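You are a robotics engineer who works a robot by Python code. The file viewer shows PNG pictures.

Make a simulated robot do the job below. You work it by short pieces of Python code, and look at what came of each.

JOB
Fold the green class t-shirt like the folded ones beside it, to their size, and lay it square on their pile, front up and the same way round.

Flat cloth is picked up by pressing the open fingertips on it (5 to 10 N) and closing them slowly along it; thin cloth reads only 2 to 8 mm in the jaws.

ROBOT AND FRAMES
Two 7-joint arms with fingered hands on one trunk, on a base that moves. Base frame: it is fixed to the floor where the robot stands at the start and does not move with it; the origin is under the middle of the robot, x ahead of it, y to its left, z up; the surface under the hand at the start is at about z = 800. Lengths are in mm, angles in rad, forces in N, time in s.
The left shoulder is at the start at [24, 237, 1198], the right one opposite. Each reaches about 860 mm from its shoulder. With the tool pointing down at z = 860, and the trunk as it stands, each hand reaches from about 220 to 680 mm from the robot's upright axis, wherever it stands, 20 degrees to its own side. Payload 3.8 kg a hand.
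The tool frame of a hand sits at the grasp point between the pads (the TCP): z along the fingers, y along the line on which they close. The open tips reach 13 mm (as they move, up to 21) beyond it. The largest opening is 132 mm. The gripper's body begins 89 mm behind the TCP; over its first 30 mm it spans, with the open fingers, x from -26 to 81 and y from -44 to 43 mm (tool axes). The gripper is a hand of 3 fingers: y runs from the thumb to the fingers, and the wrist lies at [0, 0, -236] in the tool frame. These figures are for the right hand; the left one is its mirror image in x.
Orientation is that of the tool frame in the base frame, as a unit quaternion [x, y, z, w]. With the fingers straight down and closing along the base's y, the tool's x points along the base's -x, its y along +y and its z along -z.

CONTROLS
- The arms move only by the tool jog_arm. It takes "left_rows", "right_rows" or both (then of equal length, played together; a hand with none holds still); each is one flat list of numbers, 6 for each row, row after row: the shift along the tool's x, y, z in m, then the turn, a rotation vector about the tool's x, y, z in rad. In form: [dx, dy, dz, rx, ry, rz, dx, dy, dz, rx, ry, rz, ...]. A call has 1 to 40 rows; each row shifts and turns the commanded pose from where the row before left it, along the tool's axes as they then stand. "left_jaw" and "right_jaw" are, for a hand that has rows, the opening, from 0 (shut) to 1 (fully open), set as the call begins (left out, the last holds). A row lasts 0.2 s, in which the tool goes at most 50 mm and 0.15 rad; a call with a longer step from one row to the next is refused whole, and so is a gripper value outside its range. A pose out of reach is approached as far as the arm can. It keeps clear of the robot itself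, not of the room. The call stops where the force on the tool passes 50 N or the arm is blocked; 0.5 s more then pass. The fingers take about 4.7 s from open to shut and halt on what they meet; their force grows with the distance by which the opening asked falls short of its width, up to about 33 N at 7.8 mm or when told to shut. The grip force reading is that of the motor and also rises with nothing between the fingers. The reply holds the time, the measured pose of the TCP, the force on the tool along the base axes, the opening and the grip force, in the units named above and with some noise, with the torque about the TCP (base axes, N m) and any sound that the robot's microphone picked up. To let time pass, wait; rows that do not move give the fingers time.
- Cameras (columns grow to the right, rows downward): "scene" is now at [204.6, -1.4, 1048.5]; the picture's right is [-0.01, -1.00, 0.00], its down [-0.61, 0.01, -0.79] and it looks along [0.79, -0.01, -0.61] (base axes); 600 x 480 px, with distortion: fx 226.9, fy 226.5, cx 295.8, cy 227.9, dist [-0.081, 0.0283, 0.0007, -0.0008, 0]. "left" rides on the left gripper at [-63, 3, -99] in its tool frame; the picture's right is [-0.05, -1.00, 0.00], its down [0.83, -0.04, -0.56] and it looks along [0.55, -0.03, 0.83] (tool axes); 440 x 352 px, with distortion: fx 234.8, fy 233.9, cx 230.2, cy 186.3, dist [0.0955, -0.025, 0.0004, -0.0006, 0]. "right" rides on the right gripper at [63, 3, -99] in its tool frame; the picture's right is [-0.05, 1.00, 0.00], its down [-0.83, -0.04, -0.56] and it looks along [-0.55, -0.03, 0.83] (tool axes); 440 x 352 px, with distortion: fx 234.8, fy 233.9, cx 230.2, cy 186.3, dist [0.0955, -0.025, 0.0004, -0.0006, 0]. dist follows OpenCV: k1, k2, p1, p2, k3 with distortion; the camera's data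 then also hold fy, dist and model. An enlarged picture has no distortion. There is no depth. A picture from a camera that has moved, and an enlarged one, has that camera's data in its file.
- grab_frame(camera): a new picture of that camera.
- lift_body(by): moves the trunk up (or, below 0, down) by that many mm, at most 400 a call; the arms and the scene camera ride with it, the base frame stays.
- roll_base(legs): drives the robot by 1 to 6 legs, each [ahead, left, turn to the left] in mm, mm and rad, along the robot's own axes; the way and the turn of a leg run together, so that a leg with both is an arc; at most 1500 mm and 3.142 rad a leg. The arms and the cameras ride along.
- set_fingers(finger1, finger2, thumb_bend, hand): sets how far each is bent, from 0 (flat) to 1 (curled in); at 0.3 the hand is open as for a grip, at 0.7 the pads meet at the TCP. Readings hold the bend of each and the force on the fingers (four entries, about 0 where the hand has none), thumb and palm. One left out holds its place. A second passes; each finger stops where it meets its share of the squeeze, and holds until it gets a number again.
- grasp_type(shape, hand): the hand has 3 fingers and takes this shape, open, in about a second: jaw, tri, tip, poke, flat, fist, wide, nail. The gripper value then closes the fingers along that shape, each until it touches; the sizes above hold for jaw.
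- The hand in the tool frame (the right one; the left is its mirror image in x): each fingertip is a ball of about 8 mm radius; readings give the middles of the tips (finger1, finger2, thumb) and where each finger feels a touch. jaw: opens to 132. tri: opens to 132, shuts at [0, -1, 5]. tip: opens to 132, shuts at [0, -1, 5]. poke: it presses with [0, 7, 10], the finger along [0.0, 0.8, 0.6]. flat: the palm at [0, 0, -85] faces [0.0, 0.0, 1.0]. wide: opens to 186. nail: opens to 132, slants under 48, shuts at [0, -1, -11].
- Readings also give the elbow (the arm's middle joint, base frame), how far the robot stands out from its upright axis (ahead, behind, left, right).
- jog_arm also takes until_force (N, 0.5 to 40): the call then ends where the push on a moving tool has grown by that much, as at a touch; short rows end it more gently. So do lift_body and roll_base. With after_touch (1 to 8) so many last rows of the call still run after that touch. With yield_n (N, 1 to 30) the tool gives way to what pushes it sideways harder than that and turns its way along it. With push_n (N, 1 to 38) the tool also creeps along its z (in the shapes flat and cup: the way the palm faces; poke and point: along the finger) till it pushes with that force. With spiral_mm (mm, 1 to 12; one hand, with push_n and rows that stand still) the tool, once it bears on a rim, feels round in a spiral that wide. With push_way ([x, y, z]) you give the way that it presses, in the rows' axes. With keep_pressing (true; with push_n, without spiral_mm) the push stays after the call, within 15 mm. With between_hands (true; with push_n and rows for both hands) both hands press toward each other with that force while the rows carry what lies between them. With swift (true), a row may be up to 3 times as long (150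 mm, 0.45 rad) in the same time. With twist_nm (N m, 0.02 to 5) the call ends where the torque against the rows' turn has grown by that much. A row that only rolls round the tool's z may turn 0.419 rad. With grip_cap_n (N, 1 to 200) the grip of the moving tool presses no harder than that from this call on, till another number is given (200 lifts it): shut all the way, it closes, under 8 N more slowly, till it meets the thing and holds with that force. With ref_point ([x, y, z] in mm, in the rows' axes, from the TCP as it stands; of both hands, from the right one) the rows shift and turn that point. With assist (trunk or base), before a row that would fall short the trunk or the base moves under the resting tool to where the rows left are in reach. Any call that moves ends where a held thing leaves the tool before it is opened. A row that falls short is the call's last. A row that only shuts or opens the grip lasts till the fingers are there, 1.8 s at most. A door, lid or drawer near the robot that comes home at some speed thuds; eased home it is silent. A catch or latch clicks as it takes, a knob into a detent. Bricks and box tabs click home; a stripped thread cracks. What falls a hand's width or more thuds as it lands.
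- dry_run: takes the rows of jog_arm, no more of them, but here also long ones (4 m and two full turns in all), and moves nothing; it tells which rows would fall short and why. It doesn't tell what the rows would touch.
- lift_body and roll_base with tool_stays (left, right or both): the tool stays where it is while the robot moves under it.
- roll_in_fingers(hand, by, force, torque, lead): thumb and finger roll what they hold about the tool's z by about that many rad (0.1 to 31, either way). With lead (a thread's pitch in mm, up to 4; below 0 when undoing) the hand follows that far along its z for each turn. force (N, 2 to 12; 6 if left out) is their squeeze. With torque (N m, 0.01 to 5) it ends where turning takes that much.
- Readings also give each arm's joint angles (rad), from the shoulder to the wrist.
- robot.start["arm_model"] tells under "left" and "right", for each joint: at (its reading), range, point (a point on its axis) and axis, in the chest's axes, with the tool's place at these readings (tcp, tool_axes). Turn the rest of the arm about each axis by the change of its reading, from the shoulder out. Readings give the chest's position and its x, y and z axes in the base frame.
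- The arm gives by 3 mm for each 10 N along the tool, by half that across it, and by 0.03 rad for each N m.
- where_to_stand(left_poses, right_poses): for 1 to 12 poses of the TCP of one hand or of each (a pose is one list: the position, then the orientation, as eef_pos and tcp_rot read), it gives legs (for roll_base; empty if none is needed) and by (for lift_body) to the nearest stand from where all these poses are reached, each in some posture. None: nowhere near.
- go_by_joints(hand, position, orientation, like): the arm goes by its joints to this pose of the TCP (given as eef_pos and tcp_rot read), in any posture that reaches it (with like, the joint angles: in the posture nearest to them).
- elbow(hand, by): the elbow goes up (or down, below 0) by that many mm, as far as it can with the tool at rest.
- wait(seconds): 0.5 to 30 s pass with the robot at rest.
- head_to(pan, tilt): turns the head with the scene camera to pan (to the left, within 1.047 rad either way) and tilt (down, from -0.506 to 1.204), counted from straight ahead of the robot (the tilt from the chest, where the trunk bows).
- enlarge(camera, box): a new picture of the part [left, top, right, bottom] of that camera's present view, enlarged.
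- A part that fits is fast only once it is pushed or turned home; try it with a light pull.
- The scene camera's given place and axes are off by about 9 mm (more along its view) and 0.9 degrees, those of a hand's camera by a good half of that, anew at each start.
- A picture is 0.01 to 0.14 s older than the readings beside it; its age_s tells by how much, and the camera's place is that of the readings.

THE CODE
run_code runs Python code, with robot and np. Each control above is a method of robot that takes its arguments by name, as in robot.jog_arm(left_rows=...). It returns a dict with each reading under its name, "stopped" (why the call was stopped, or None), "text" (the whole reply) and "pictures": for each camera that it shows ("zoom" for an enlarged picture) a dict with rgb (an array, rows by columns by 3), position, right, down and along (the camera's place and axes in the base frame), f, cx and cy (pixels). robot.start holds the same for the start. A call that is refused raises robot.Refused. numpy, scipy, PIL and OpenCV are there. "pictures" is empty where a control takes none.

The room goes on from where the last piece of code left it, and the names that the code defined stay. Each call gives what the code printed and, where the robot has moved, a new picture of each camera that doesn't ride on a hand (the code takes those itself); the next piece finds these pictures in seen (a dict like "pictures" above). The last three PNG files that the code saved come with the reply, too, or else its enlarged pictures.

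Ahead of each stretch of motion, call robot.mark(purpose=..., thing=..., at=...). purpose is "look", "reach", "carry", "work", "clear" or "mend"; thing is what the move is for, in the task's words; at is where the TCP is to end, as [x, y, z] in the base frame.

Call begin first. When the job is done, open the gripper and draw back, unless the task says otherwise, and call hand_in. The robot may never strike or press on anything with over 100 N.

Request:
begin()

```text
The code runs in /workdir/runs/start0.
time_s: 0.0
left_eef_pos: [496.4, 171.0, 1002.2]
left_tcp_rot: [0.001, 1.0, -0.002, 0.004]
left_contact_force: [0.0, 0.0, 0.0]
left_wrist_torque: [0.0, 0.0, 0.0]
left_width: 131.9
left_gripper_force: 0.1
left_shape: jaw
left_bend: [0.3, 0.3, 0.3]
left_finger forces: [0.1, 0.1, 0.0, 0.1, 0.0, 0.0]
left_fingertips: [[-12.1, 74.6, 4.9], [12.5, 74.1, 5.3], [-0.4, -74.8, 3.7]]
left_joint angles: [1.588, 0.962, -1.25, 1.592, -1.477, 1.581, -0.604]
left_elbow: [301.8, 400.0, 1230.1]
right_eef_pos: [406.4, -166.7, 1056.0]
right_tcp_rot: [-0.003, 1.0, -0.003, -0.003]
right_contact_force: [0.0, 0.0, 0.0]
right_wrist_torque: [0.0, 0.0, 0.0]
right_width: 131.9
right_gripper_force: 0.1
right_shape: jaw
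right_bend: [0.3, 0.3, 0.3]
right_finger forces: [0.0, 0.0, 0.1, 0.1, 0.0, 0.1]
right_fingertips: [[12.5, 74.3, 4.6], [-12.4, 73.9, 4.7], [0.0, -74.7, 3.7]]
right_joint angles: [1.562, 1.073, -1.051, 1.934, 1.759, -1.735, -0.354]
right_elbow: [279.8, -431.0, 1240.1]
trunk travel left (down, up): [-482.0, 0.0]
robot x, y, heading: [-3.7, 0.1, 0.001]
stands out: [580.0, 280.0, 470.0, 500.0]
chest position: [-18.0, -0.1, 1183.5]
chest axes: [[0.9927, 0.0, -0.121], [0.0, 1.0, 0.0], [0.121, 0.0, 0.9927]]
head pan, tilt: [-0.014, 0.66]
at 0 s; pictures: scene
```

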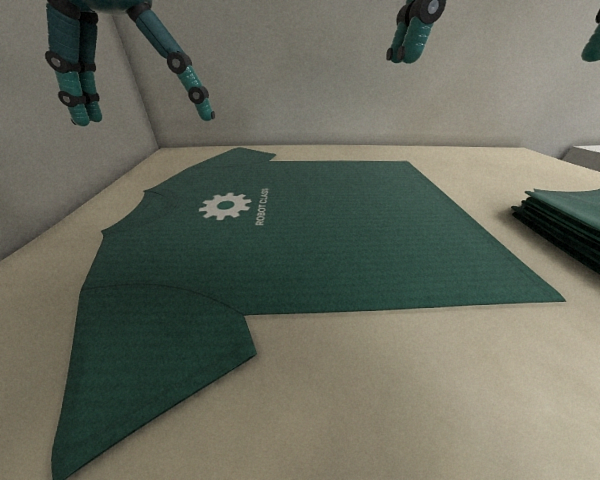

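```python
import json, os
from PIL import Image
print(robot.start.keys())
print(robot.start['text'] if 'text' in robot.start else '')
print(robot.start['arm_model'])
for k,v in robot.start['pictures'].items():
    print(k,{a:(b if a!='rgb' else b.shape) for a,b in v.items()})
L=robot.grab_frame(camera='left'); R=robot.grab_frame(camera='right')
print(L['text'])
for n,r in (('left',L),('right',R)):
    p=r['pictures'][n]
    print(n,{a:(b if a!='rgb' else b.shape) for a,b in p.items()})
    Image.fromarray(p['rgb']).resize((880,704),Image.LANCZOS).save(n+'0.png')
print([m for m in dir(robot) if not m.startswith('_')])
```

```text
dict_keys(['stopped', 'text', 'time_s', 'left_eef_pos', 'left_tcp_rot', 'left_contact_force', 'left_wrist_torque', 'left_width', 'left_gripper_force', 'left_shape', 'left_bend', 'left_finger forces', 'left_fingertips', 'left_joint angles', 'left_elbow', 'right_eef_pos', 'right_tcp_rot', 'right_contact_force', 'right_wrist_torque', 'right_width', 'right_gripper_force', 'right_shape', 'right_bend', 'right_finger forces', 'right_fingertips', 'right_joint angles', 'right_elbow', 'trunk travel left (down, up)', 'robot x, y, heading', 'stands out', 'chest position', 'chest axes', 'head pan, tilt', 'pictures', 'arm_model'])
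time_s: 0.0
left_eef_pos: [496.4, 171.0, 1002.2]
left_tcp_rot: [0.001, 1.0, -0.002, 0.004]
left_contact_force: [0.0, 0.0, 0.0]
left_wrist_torque: [0.0, 0.0, 0.0]
left_width: 131.9
left_gripper_force: 0.1
left_shape: jaw
left_bend: [0.3, 0.3, 0.3]
left_finger forces: [0.1, 0.1, 0.0, 0.1, 0.0, 0.0]
left_fingertips: [[-12.1, 74.6, 4.9], [12.5, 74.1, 5.3], [-0.4, -74.8, 3.7]]
left_joint angles: [1.588, 0.962, -1.25, 1.592, -1.477, 1.581, -0.604]
left_elbow: [301.8, 400.0, 1230.1]
right_eef_pos: [406.4, -166.7, 1056.0]
right_tcp_rot: [-0.003, 1.0, -0.003, -0.003]
right_contact_force: [0.0, 0.0, 0.0]
right_wrist_torque: [0.0, 0.0, 0.0]
right_width: 131.9
right_gripper_force: 0.1
right_shape: jaw
right_bend: [0.3, 0.3, 0.3]
right_finger forces: [0.0, 0.0, 0.1, 0.1, 0.0, 0.1]
right_fingertips: [[12.5, 74.3, 4.6], [-12.4, 73.9, 4.7], [0.0, -74.7, 3.7]]
right_joint angles: [1.562, 1.073, -1.051, 1.934, 1.759, -1.735, -0.354]
right_elbow: [279.8, -431.0, 1240.1]
trunk travel left (down, up): [-482.0, 0.0]
robot x, y, heading: [-3.7, 0.1, 0.001]
stands out: [580.0, 280.0, 470.0, 500.0]
chest position: [-18.0, -0.1, 1183.5]
chest axes: [[0.9927, 0.0, -0.121], [0.0, 1.0, 0.0], [0.121, 0.0, 0.9927]]
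head pan, tilt: [-0.014, 0.66]
{'left': {'at': [1.5886, 0.9608, -1.24966, 1.59209, -1.4769, 1.5804, -0.60336], 'range': [[-1.15192, 2.96706], [-0.40143, 2.56563], [-2.56563, 2.56563], [0.03491, 2.51327], [-2.86234, 2.86234], [-2.00713, 2.00713], [-3.00197, 3.00197]], 'point': [[20.0, 173.9, 0.0], [40.4, 236.8, 19.8], [116.7, 293.1, 38.7], [311.9, 400.5, 85.3], [389.0, 338.7, 99.3], [502.3, 171.9, 116.6], [509.4, 171.7, 62.1]], 'axis': [[0.0, -0.9553, -0.2955], [-0.0177, -0.2955, 0.9552], [-0.7893, -0.5823, -0.1948], [0.2105, 0.0413, -0.9767], [-0.5599, 0.8241, -0.0858], [0.8176, 0.5663, 0.1041], [-0.129, 0.004, 0.9916]], 'slides': [False, False, False, False, False, False, False], 'tcp': [532.8, 171.0, -117.7], 'tool_axes': [[-0.9916, 0.0014, -0.129], [0.0019, 1.0, -0.0037], [0.129, -0.004, -0.9916]]}, 'right': {'at': [1.56277, 1.0739, -1.05156, 1.93348, 1.75859, -1.73451, -0.3543], 'range': [[-1.15192, 2.96706], [-0.40143, 2.56563], [-2.56563, 2.56563], [0.03491, 2.51327], [-2.86234, 2.86234], [-2.00713, 2.00713], [-3.00197, 3.00197]], 'point': [[20.0, -173.9, 0.0], [40.4, -236.9, 19.3], [109.6, -301.7, 38.8], [289.1, -430.9, 92.6], [345.4, -353.3, 119.8], [409.6, -165.5, 159.5], [415.9, -165.8, 104.9]], 'axis': [[0.0, -0.9553, 0.2955], [-0.008, -0.2955, -0.9553], [0.7152, -0.6694, 0.201], [-0.3398, -0.0817, 0.9369], [0.3172, 0.9279, 0.196], [0.9333, -0.3421, 0.1094], [0.1146, -0.0051, -0.9934]], 'slides': [False, False, False, False, False, False, False], 'tcp': [436.7, -166.7, -75.3], 'tool_axes': [[-0.9934, -0.0051, -0.1146], [-0.0045, 1.0, -0.0056], [0.1146, -0.0051, -0.9934]]}}
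scene {'position': array([ 204.6,   -1.4, 1048.5]), 'right': array([-0.0148, -0.9999,  0.    ]), 'down': array([-0.6135,  0.0091, -0.7897]), 'along': array([ 0.7896, -0.0117, -0.6135]), 'f': 226.9, 'cx': 295.8, 'cy': 227.9, 'fy': 226.5, 'dist': array([-0.081 ,  0.0283,  0.0007, -0.0008,  0.    ]), 'model': 'radial', 'age_s': 0.039, 'rgb': (480, 600, 3)}
right {'position': array([ 344.8, -163.3, 1155.9]), 'right': array([ 0.0467,  0.9989, -0.0061]), 'down': array([ 0.8349, -0.0358,  0.5494]), 'along': array([ 0.5486, -0.0308, -0.8356]), 'f': 234.8, 'cx': 230.2, 'cy': 186.3, 'fy': 233.9, 'dist': array([ 0.0955, -0.025 ,  0.0004, -0.0006,  0.    ]), 'model': 'radial', 'age_s': 0.037, 'rgb': (352, 440, 3)}
left {'position': array([ 558.4,  173.4, 1102. ]), 'right': array([ 0.0505, -0.9987,  0.0047]), 'down': array([-0.8347, -0.0396,  0.5494]), 'along': array([-0.5485, -0.0316, -0.8356]), 'f': 234.8, 'cx': 230.2, 'cy': 186.3, 'fy': 233.9, 'dist': array([ 0.0955, -0.025 ,  0.0004, -0.0006,  0.    ]), 'model': 'radial', 'age_s': 0.035, 'rgb': (352, 440, 3)}
taken
left {'position': array([ 558.4,  173.4, 1102. ]), 'right': array([ 0.0505, -0.9987,  0.0047]), 'down': array([-0.8347, -0.0396,  0.5494]), 'along': array([-0.5485, -0.0316, -0.8356]), 'f': 234.8, 'cx': 230.2, 'cy': 186.3, 'fy': 233.9, 'dist': array([ 0.0955, -0.025 ,  0.0004, -0.0006,  0.    ]), 'model': 'radial', 'age_s': 0.035, 'rgb': (352, 440, 3)}
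right {'position': array([ 344.8, -163.3, 1155.9]), 'right': array([ 0.0467,  0.9989, -0.0061]), 'down': array([ 0.8349, -0.0358,  0.5494]), 'along': array([ 0.5486, -0.0308, -0.8356]), 'f': 234.8, 'cx': 230.2, 'cy': 186.3, 'fy': 233.9, 'dist': array([ 0.0955, -0.025 ,  0.0004, -0.0006,  0.    ]), 'model': 'radial', 'age_s': 0.037, 'rgb': (352, 440, 3)}
['Refused', 'start']
at 0 s; pictures: left0.png, right0.png
```

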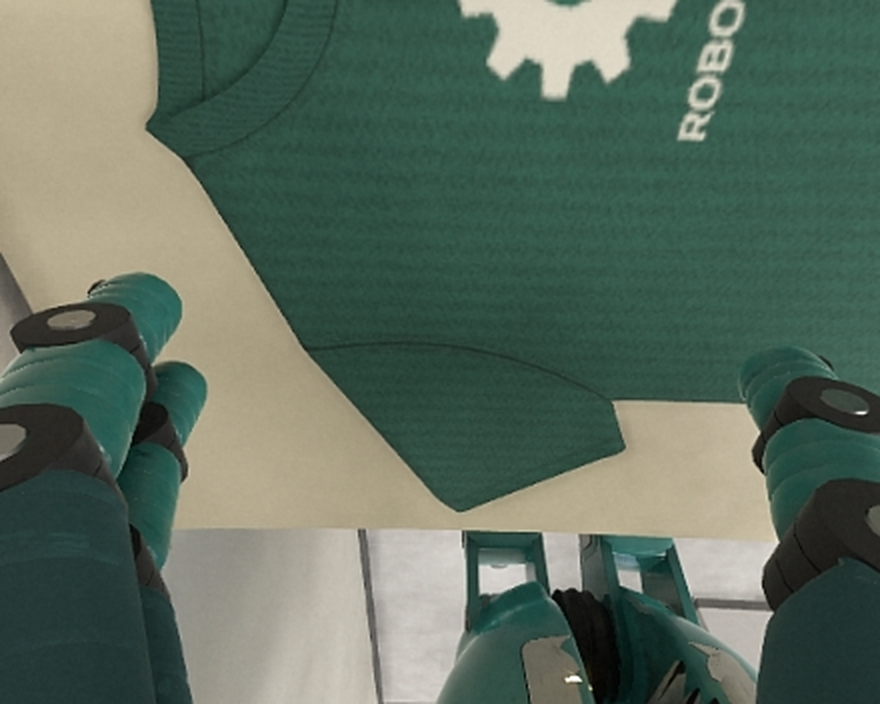

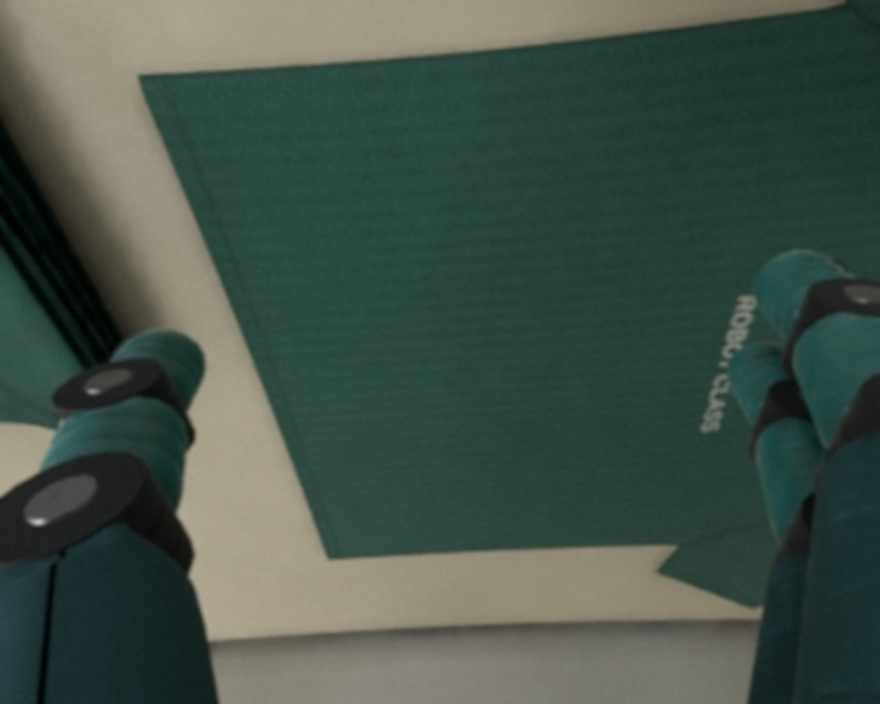

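```python
import cv2
from scipy.spatial.transform import Rotation as Rot
np.set_printoptions(precision=1,suppress=True,linewidth=160)
def Kd(p):
    K=np.array([[p['f'],0,p['cx']],[0,p.get('fy',p['f']),p['cy']],[0,0,1.]])
    d=np.array(p.get('dist',np.zeros(5)),float) if p.get('dist') is not None else np.zeros(5)
    return K,d
def ray(p,uv):
    K,d=Kd(p)
    uv=np.array(uv,float).reshape(-1,1,2)
    n=cv2.undistortPointsIter(uv,K,d,None,None,(3,100,1e-9)).reshape(-1,2)
    return n[:,:1]*p['right']+n[:,1:]*p['down']+p['along']
def onz(p,uv,z=800):
    r=ray(p,uv); t=(z-p['position'][2])/r[:,2]
    return p['position']+r*t[:,None]
def proj(p,P):
    K,d=Kd(p)
    P=np.array(P,float).reshape(-1,3)-p['position']
    C=np.stack([P@p['right'],P@p['down'],P@p['along']],1)
    uv,_=cv2.projectPoints(C,np.zeros(3),np.zeros(3),K,d)
    return uv.reshape(-1,2)
def ortho(p,xr=(150,1100),yr=(-750,500),z=800,s=1.0,grid=50):
    # picture up = +x, picture left = +y
    xs=np.arange(xr[1],xr[0],-1/s); ys=np.arange(yr[1],yr[0],-1/s)
    Y,X=np.meshgrid(ys,xs)
    P=np.stack([X.ravel(),Y.ravel(),np.full(X.size,z)],1)-p['position']
    a=P@p['along']; xn=(P@p['right'])/np.maximum(a,1e-3); yn=(P@p['down'])/np.maximum(a,1e-3)
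    K,d=Kd(p); r2=xn*xn+yn*yn
    k=1+d[0]*r2+d[1]*r2*r2
    xd=xn*k+2*d[2]*xn*yn+d[3]*(r2+2*xn*xn); yd=yn*k+d[2]*(r2+2*yn*yn)+2*d[3]*xn*yn
    u=K[0,0]*xd+K[0,2]; v=K[1,1]*yd+K[1,2]
    bad=(a<1)|(r2>(5 if d[1]>=0 else 2.2)); u[bad]=-10; v[bad]=-10
    im=cv2.remap(np.ascontiguousarray(p['rgb']),u.reshape(X.shape).astype('f4'),v.reshape(X.shape).astype('f4'),cv2.INTER_CUBIC)
    if grid:
        im=im.copy(); ov=im.copy()
        for x in range(int(np.ceil(xr[0]/grid))*grid,xr[1]+1,grid):
            r=int(round((xr[1]-x)*s)); cv2.line(ov,(0,r),(im.shape[1],r),(255,255,0),1)
        for y in range(int(np.ceil(yr[0]/grid))*grid,yr[1]+1,grid):
            c=int(round((yr[1]-y)*s)); cv2.line(ov,(c,0),(c,im.shape[0]),(255,255,0),1)
        im=cv2.addWeighted(im,0.8,ov,0.2,0)
        for x in range(int(np.ceil(xr[0]/grid))*grid,xr[1]+1,grid):
            r=int(round((xr[1]-x)*s)); cv2.putText(im,str(x),(2,r-2),0,0.4,(255,60,60),1)
        for y in range(int(np.ceil(yr[0]/grid))*grid,yr[1]+1,grid):
            c=int(round((yr[1]-y)*s)); cv2.putText(im,str(y),(c+2,12),0,0.35,(255,60,60),1)
    return im
def save(im,n,sc=1,g=1.0):
    if g!=1.0: im=(255*(im/255.)**g).astype('u1')
    I=Image.fromarray(im)
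    if sc!=1: I=I.resize((int(I.width*sc),int(I.height*sc)),Image.LANCZOS)
    I.save(n)
S0=robot.start['pictures']['scene']; L0=L['pictures']['left']; R0=R['pictures']['right']
save(ortho(S0,s=0.9),'o0.png')
robot.mark(purpose='look',thing='pile of folded t-shirts',at=[406,-167,1056])
r=robot.head_to(pan=-0.85,tilt=0.6)
S1=r['pictures']['scene']
save(ortho(S1,xr=(150,1100),yr=(-950,200),s=0.9),'o1.png')
```

```text
Traceback (most recent call last):
  File "code2", line 56, in <module>
    S1=r['pictures']['scene']
       ~~~~~~~~~~~~~^^^^^^^^^
KeyError: 'scene'
at 2 s; pictures: scene, o0.png
```

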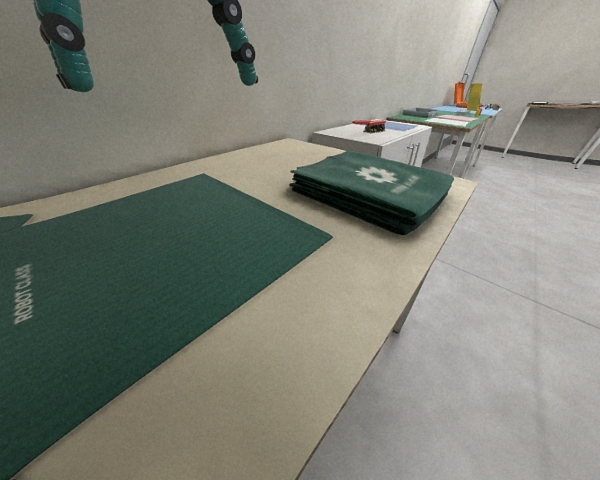

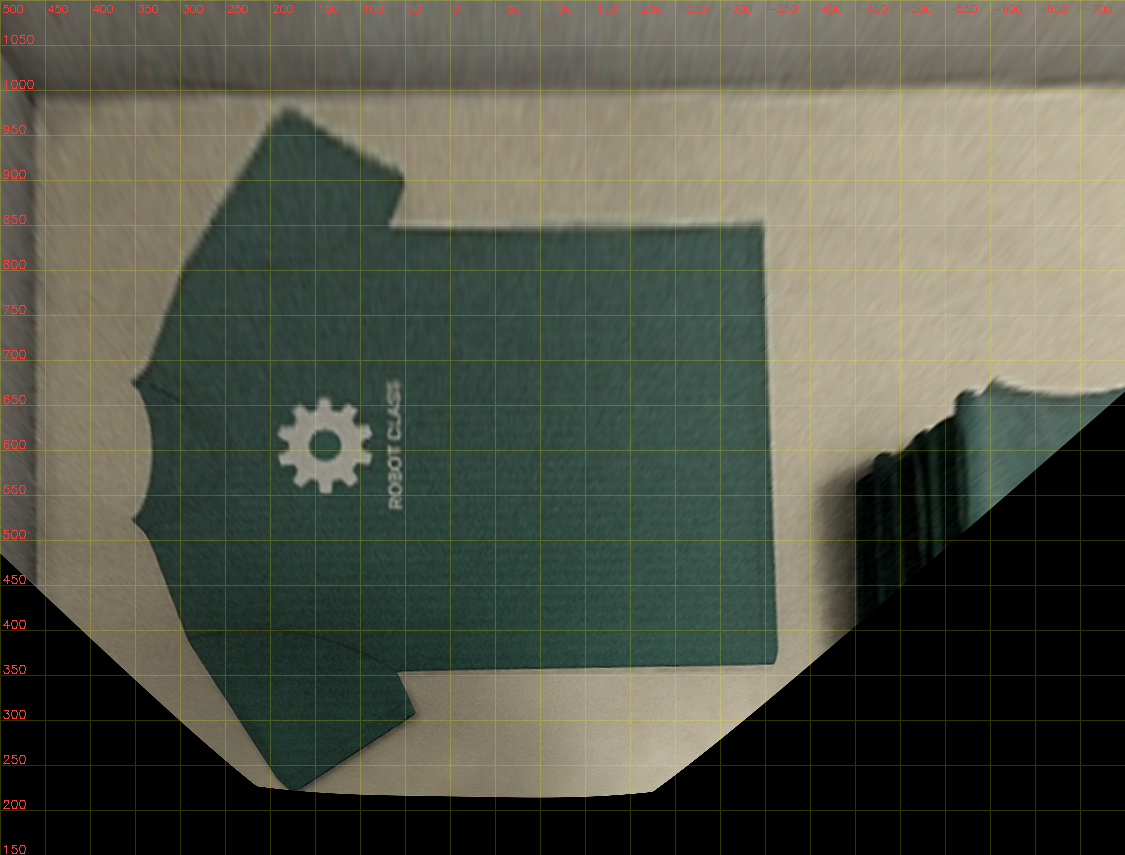

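```python
S1=seen['scene']
print({a:(b if a!='rgb' else b.shape) for a,b in S1.items()})
z=robot.enlarge(camera='scene',box=[275,120,475,270]); Z1=z['pictures']['zoom']
print({a:(b if a!='rgb' else b.shape) for a,b in Z1.items()})
save(Z1['rgb'],'z1.png',1.6,0.7)
z=robot.enlarge(camera='scene',box=[280,140,380,220]); Z2=z['pictures']['zoom']
save(Z2['rgb'],'z2.png',1.6,0.6)
z=robot.enlarge(camera='scene',box=[365,160,465,240]); Z3=z['pictures']['zoom']
save(Z3['rgb'],'z3.png',1.6,0.6)
```

```text
{'position': array([ 177. ,  -71. , 1054.3]), 'right': array([-0.7, -0.7,  0. ]), 'down': array([-0.4,  0.4, -0.8]), 'along': array([ 0.6, -0.6, -0.6]), 'f': 226.9, 'cx': 295.8, 'cy': 227.9, 'fy': 226.5, 'dist': array([-0.1,  0. ,  0. , -0. ,  0. ]), 'model': 'radial', 'age_s': 0.031, 'rgb': (480, 600, 3)}
{'position': array([ 177. ,  -71. , 1054.3]), 'right': array([-0.7, -0.7,  0. ]), 'down': array([-0.4,  0.4, -0.8]), 'along': array([ 0.6, -0.6, -0.6]), 'f': 646.2, 'cx': 60.1, 'cy': 339.4, 'age_s': 0.031, 'rgb': (479, 600, 3)}
at 2 s; pictures: z1.png, z2.png, z3.png
```

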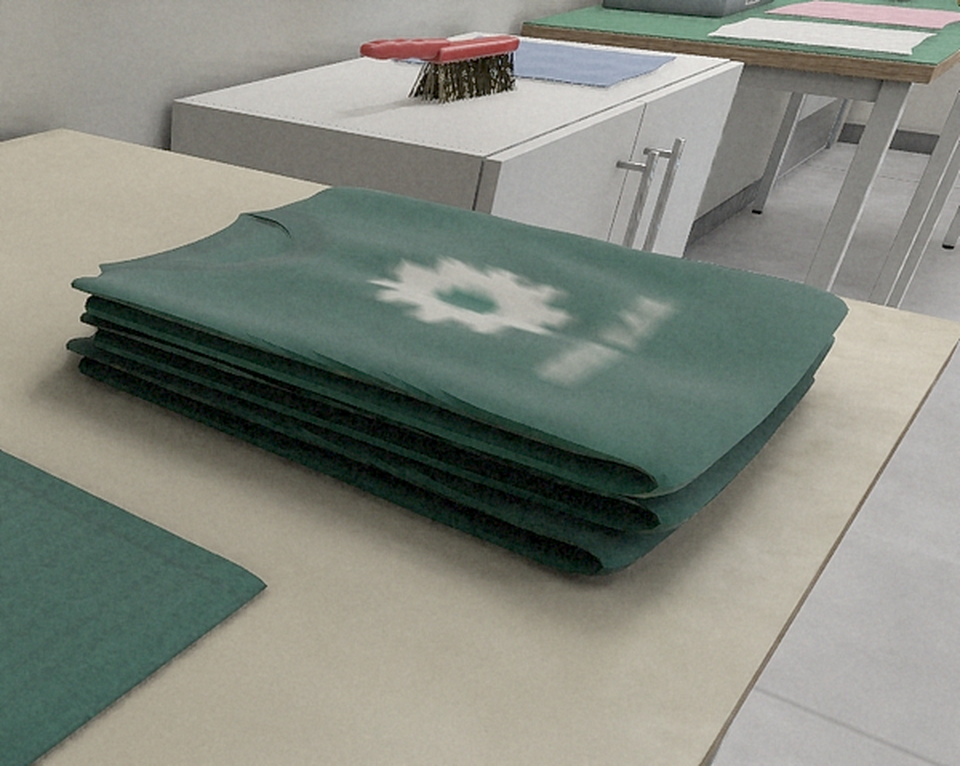

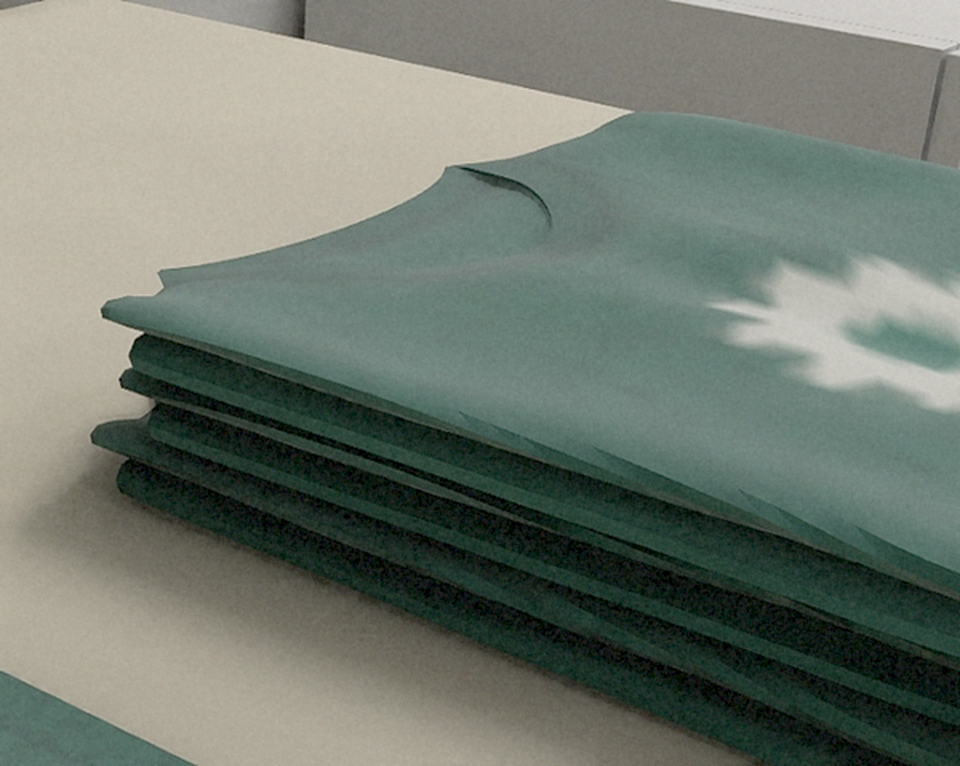

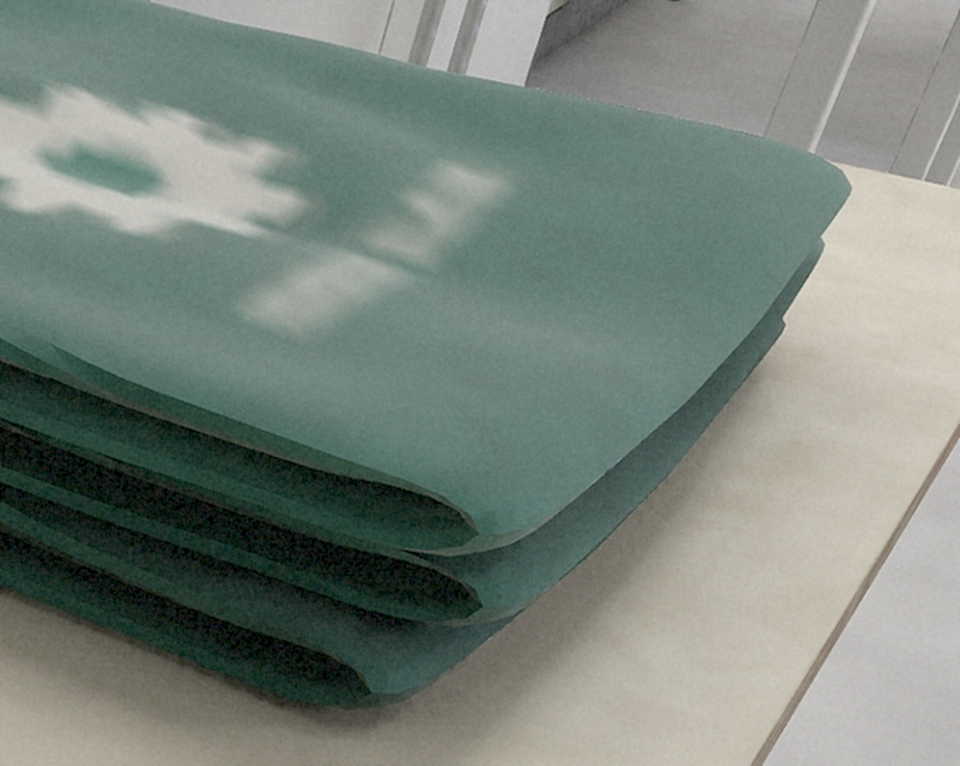

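```python
np.set_printoptions(precision=3,suppress=True,linewidth=160)
def tri(ps,uvs):
    A=np.zeros((3,3)); b=np.zeros(3)
    for p,uv in zip(ps,uvs):
        d=ray(p,uv)[0]; d/=np.linalg.norm(d); M=np.eye(3)-np.outer(d,d); A+=M; b+=M@p['position']
    X=np.linalg.solve(A,b)
    return X,[np.round(proj(p,X)[0]-np.array(uv),1) for p,uv in zip(ps,uvs)]
for z in (800,850,860):
    print(z,onz(Z1,np.array([[72,285],[100,266],[243,213],[335,187],[845,300],[660,490],[600,575],[80,368],[265,587],[465,297]])/1.6,z).round(0))
save(ortho(Z1,xr=(150,700),yr=(-850,-300),z=857,s=1.6),'o1.png',1,0.7)
save(ortho(S1,xr=(150,1100),yr=(-1000,200),s=0.9),'o2.png',1,0.8)
a=ortho(L0,xr=(150,1100),yr=(-750,500),s=0.9); b=ortho(R0,xr=(150,1100),yr=(-750,500),s=0.9)
save(np.vstack([a,b]),'o3.png')
```

```text
800 [[ 664. -550.  800.]
 [ 677. -591.  800.]
 [ 680. -762.  800.]
 [ 669. -878.  800.]
 [ 277. -887.  800.]
 [ 276. -554.  800.]
 [ 268. -467.  800.]
 [ 566. -459.  800.]
 [ 363. -363.  800.]
 [ 461. -717.  800.]]
850 [[ 569. -456.  850.]
 [ 579. -489.  850.]
 [ 581. -626.  850.]
 [ 572. -720.  850.]
 [ 258. -727.  850.]
 [ 256. -459.  850.]
 [ 250. -389.  850.]
 [ 490. -383.  850.]
 [ 327. -305.  850.]
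 [ 405. -590.  850.]]
860 [[ 549. -437.  860.]
 [ 559. -468.  860.]
 [ 562. -599.  860.]
 [ 553. -688.  860.]
 [ 254. -695.  860.]
 [ 252. -440.  860.]
 [ 247. -373.  860.]
 [ 475. -368.  860.]
 [ 319. -294.  860.]
 [ 394. -565.  860.]]
at 2 s; pictures: o1.png, o2.png, o3.png
```

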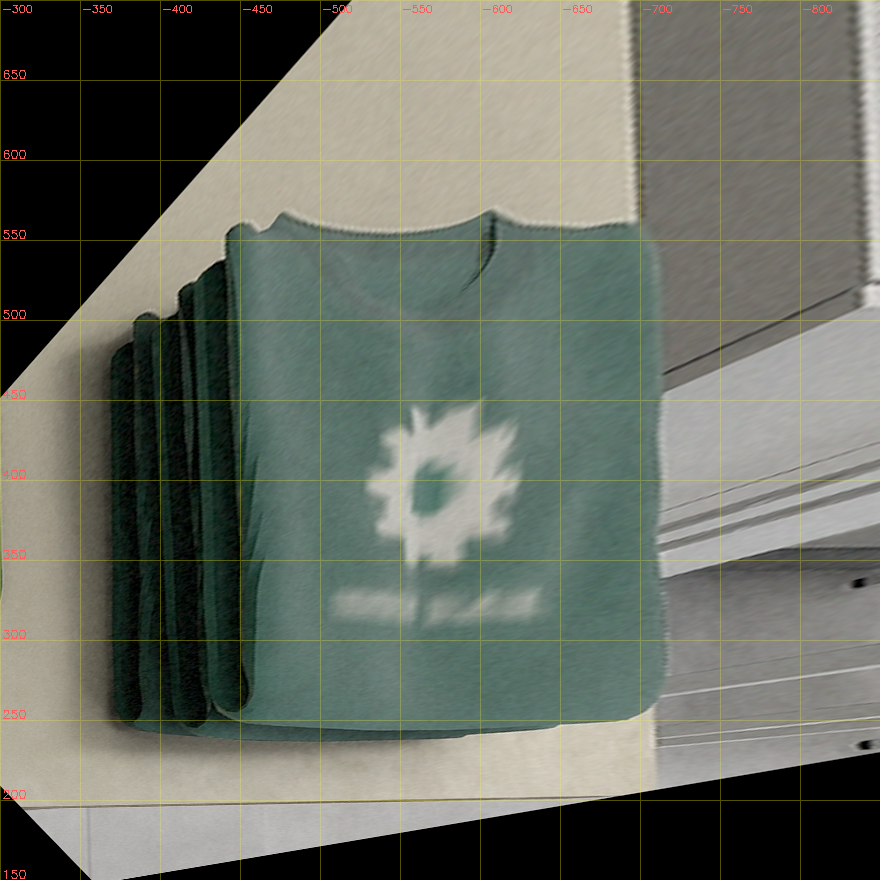

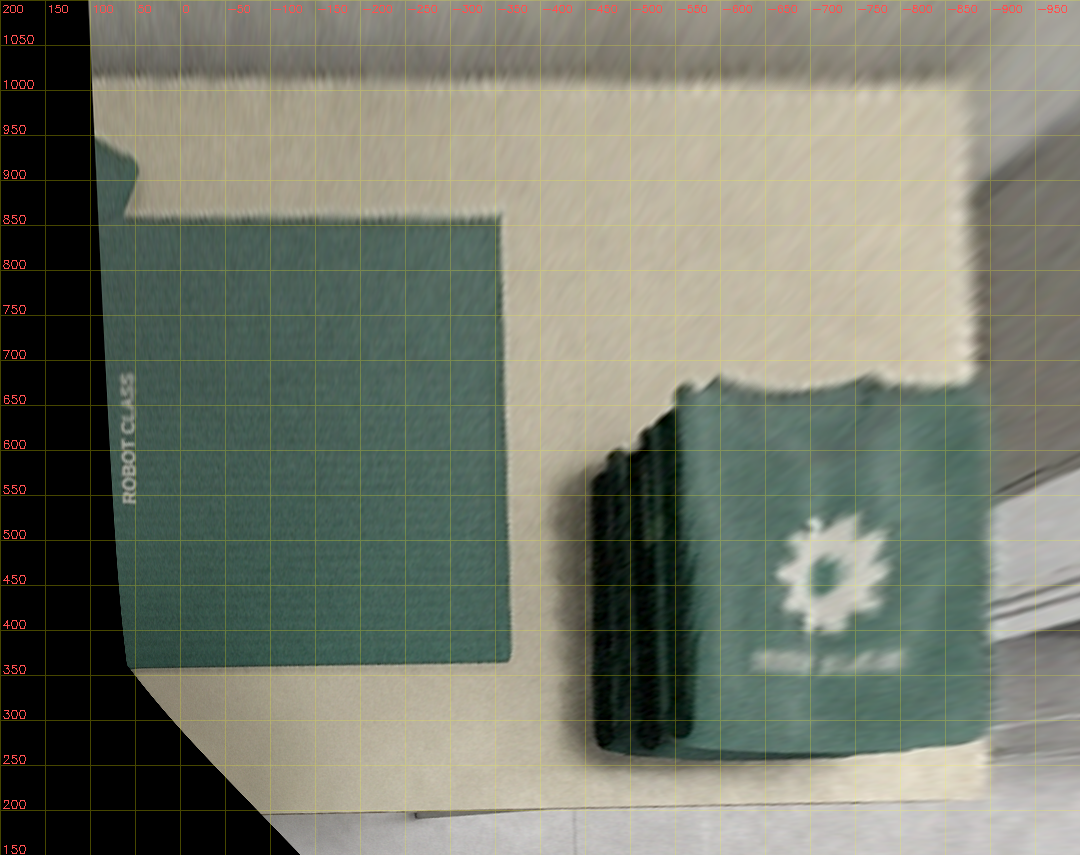

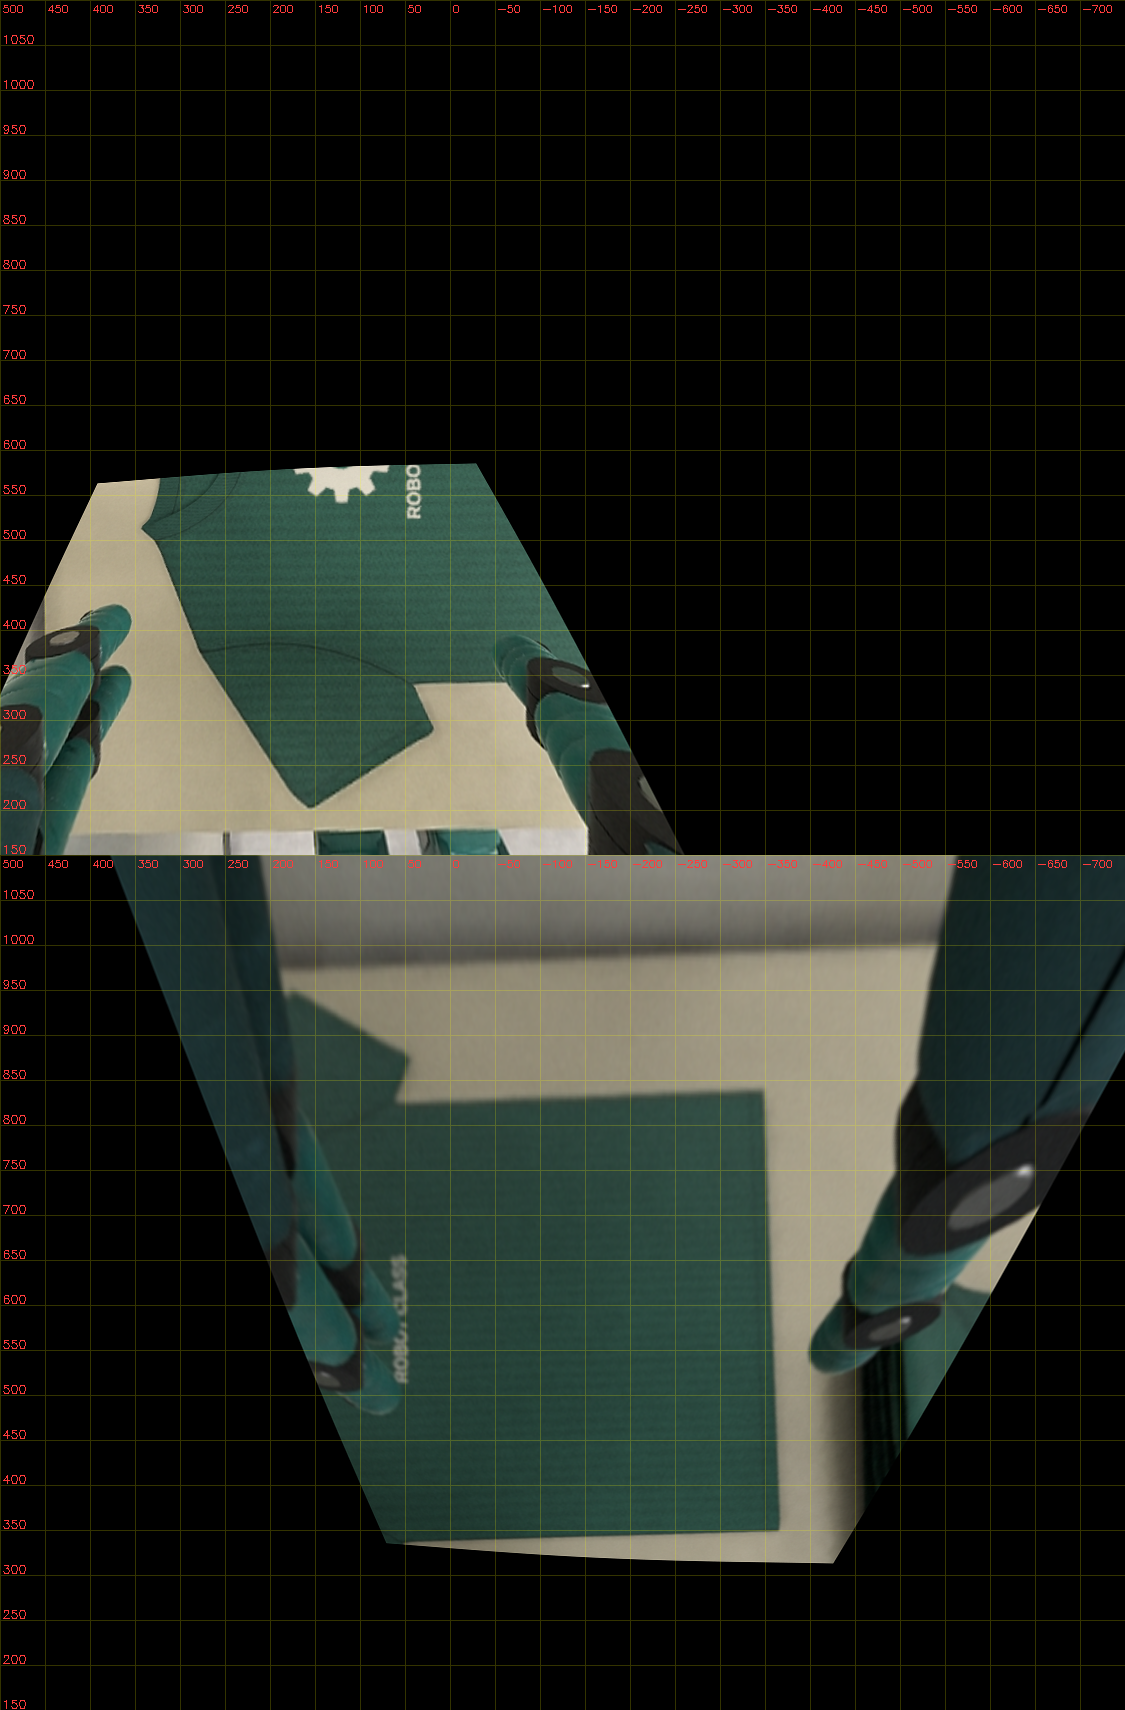

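```python
z=robot.enlarge(camera='left',box=[60,0,190,104]); save(z['pictures']['zoom']['rgb'],'z1.png',2,0.8)
z=robot.enlarge(camera='scene',box=[280,205,350,261]); save(z['pictures']['zoom']['rgb'],'z2.png',1.6,0.7)
z=robot.enlarge(camera='left',box=[210,180,330,276]); save(z['pictures']['zoom']['rgb'],'z3.png',2,0.8)
```

```text
at 2 s; pictures: z1.png, z2.png, z3.png
```

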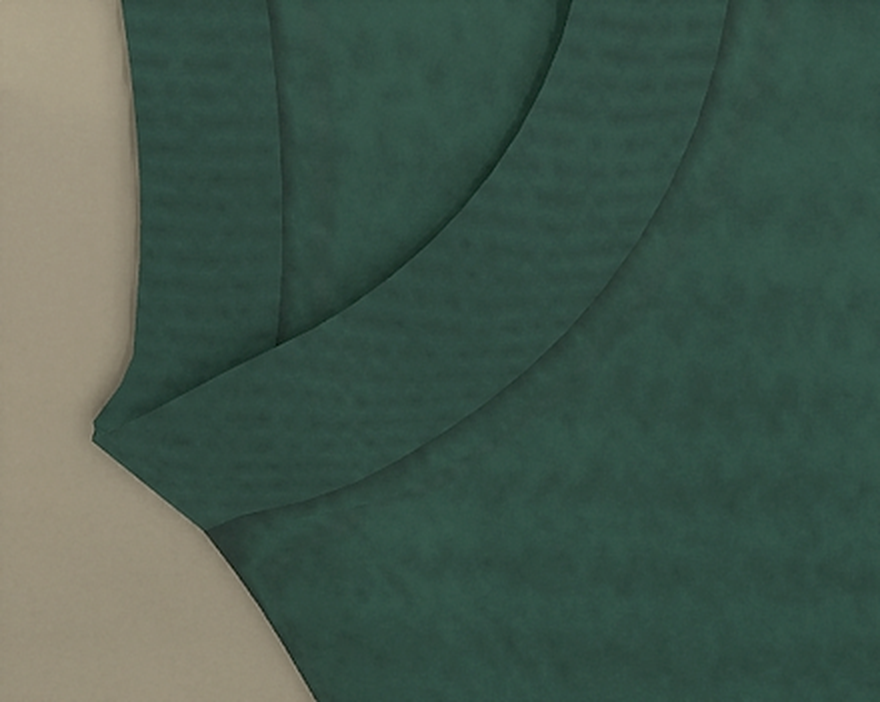

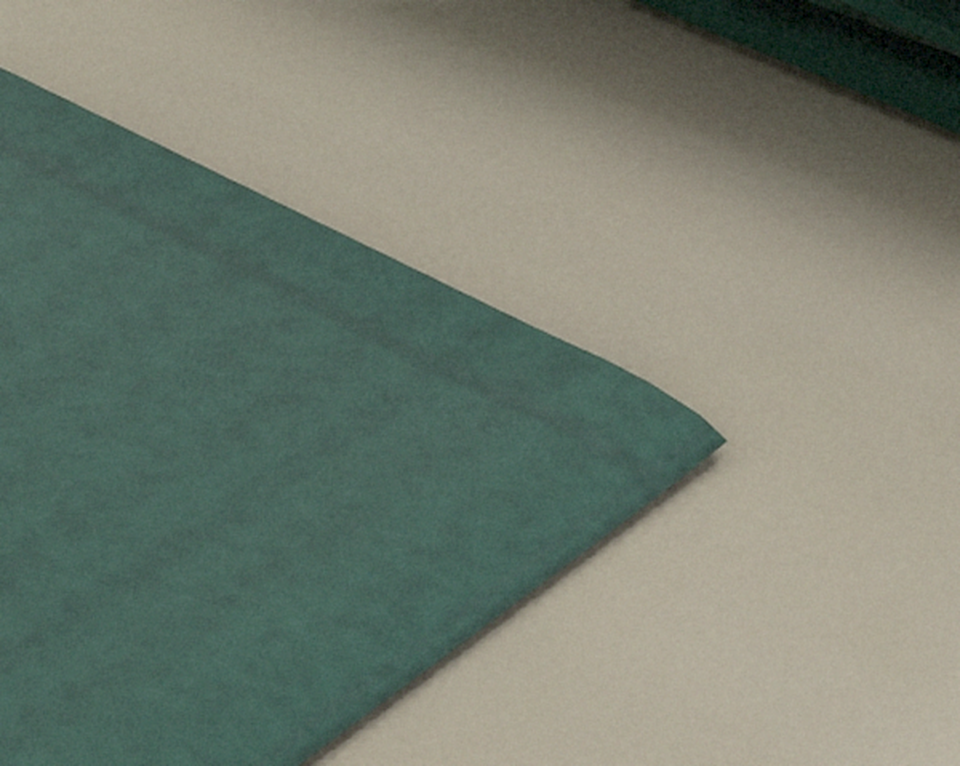

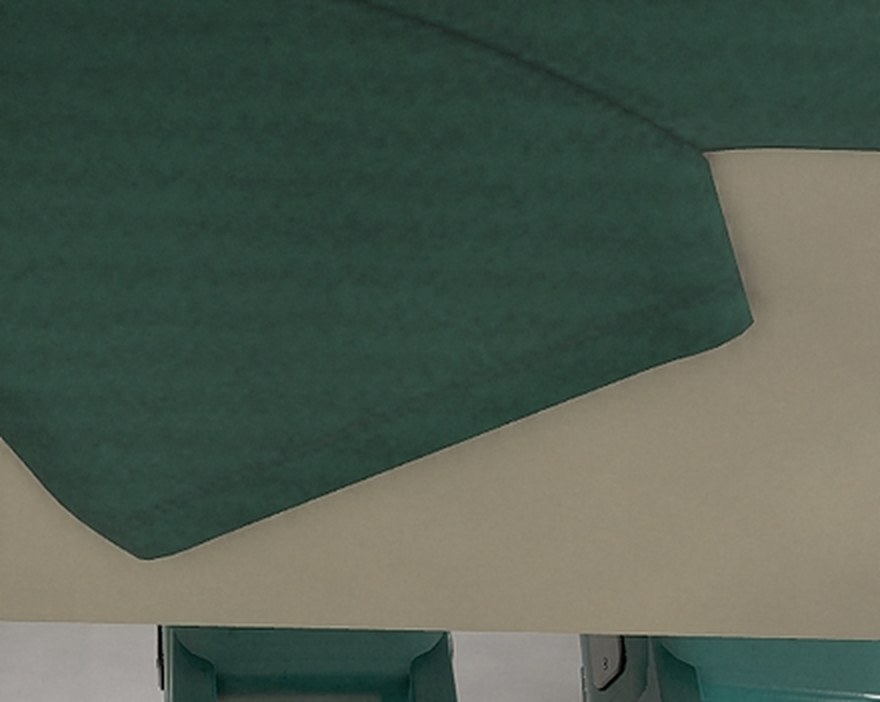

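```python
robot.mark(purpose='look',thing='wall left of the t-shirt',at=[496,171,1002])
r=robot.head_to(pan=0.75,tilt=0.8)
S2=robot.grab_frame(camera='scene')['pictures']['scene']
print(S2['position'],S2['along'])
save(ortho(S2,xr=(0,1100),yr=(-300,700),s=0.9),'o2.png',1,0.8)
```

```text
[ 173.6   61.1 1035.5] [ 0.509  0.475 -0.718]
at 4 s; pictures: scene, o2.png
```

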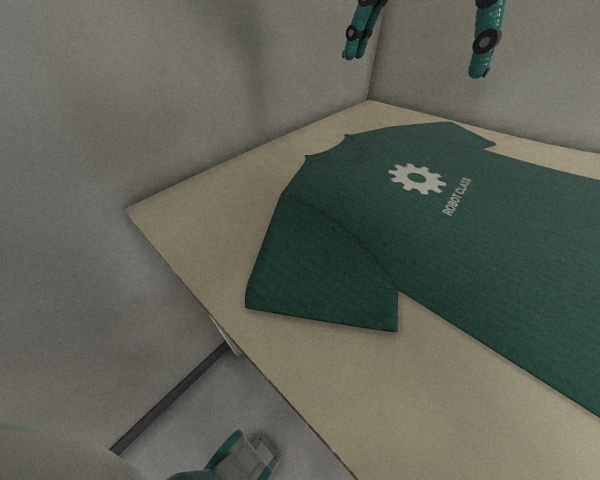

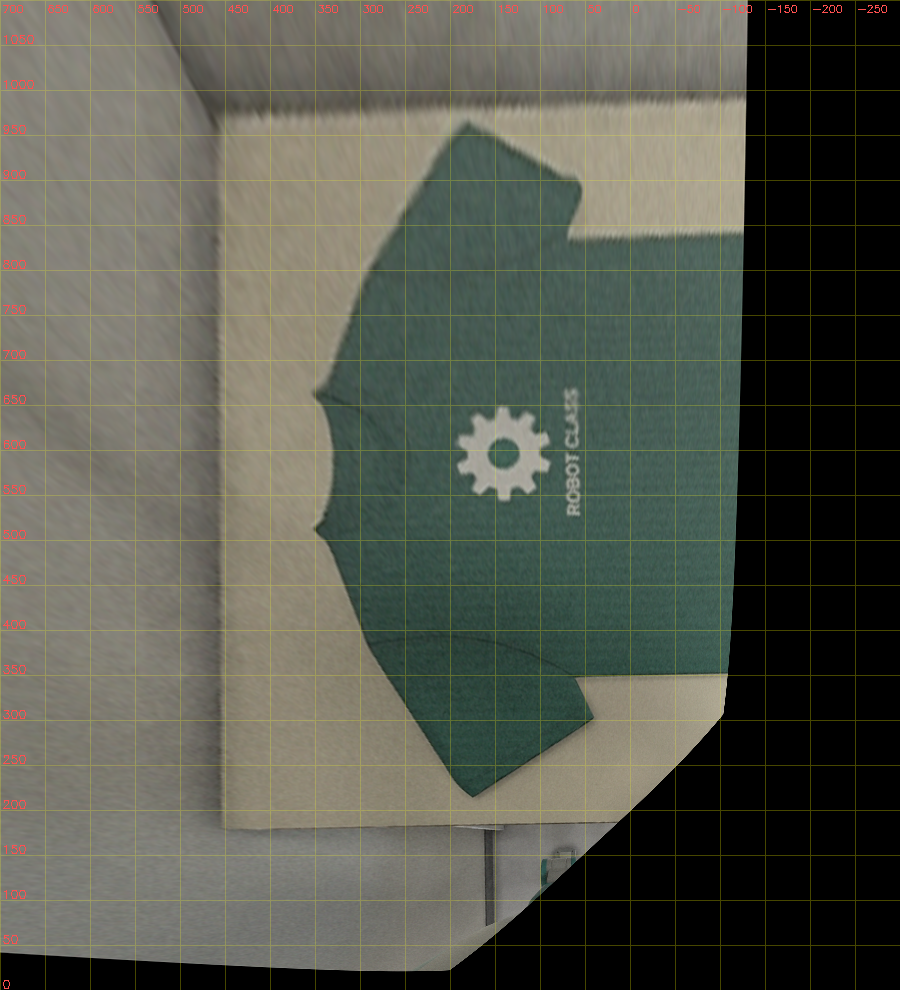

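```python
st=robot.grab_frame(camera='scene'); print(st.keys())
d=robot.dry_run(left_rows=[0.04,0.12,0.18,0,0,0]); print(d)
def Rtool(yaw=0,tilt=0,roll=0):
    # yaw: heading of tool y (thumb->fingers) from +x ; tilt: tool z leans towards that heading; roll: about the heading
    R0=np.array([[0,1,0],[1,0,0],[0,0,-1.]]).T
    return (Rot.from_euler('z',yaw,degrees=True)*Rot.from_euler('x',roll,degrees=True)*Rot.from_euler('y',-tilt,degrees=True)).as_matrix()@R0
print(Rtool(0,30))
def q(Rm): return Rot.from_matrix(Rm).as_quat().tolist()
print(robot.where_to_stand(left_poses=[[452,285,815]+q(Rtool())],right_poses=[[452,-332,815]+q(Rtool())]))
for n,p in (('s0',S0),('s1',S1),('s2',S2)): save(p['rgb'],n+'.png',2,0.8)
```

```text
dict_keys(['stopped', 'text', 'taken', 'pictures'])
{'stopped': None, 'text': 'every row is in reach\nleft fingertips at the last pose, as now bent (base frame): [[470.0, 364.0, 816.0], [446.0, 364.0, 816.0], [458.0, 215.0, 818.0]]', 'every row is in reach': '', 'left fingertips at the last pose, as now bent (base frame)': [[470.0, 364.0, 816.0], [446.0, 364.0, 816.0], [458.0, 215.0, 818.0]], 'pictures': {}}
[[ 0.     0.866  0.5  ]
 [ 1.     0.     0.   ]
 [ 0.     0.5   -0.866]]
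{'stopped': None, 'text': 'legs: []\nby: 0.0', 'legs': [], 'by': 0.0, 'pictures': {}}
at 4 s; pictures: scene, s0.png, s1.png, s2.png
```

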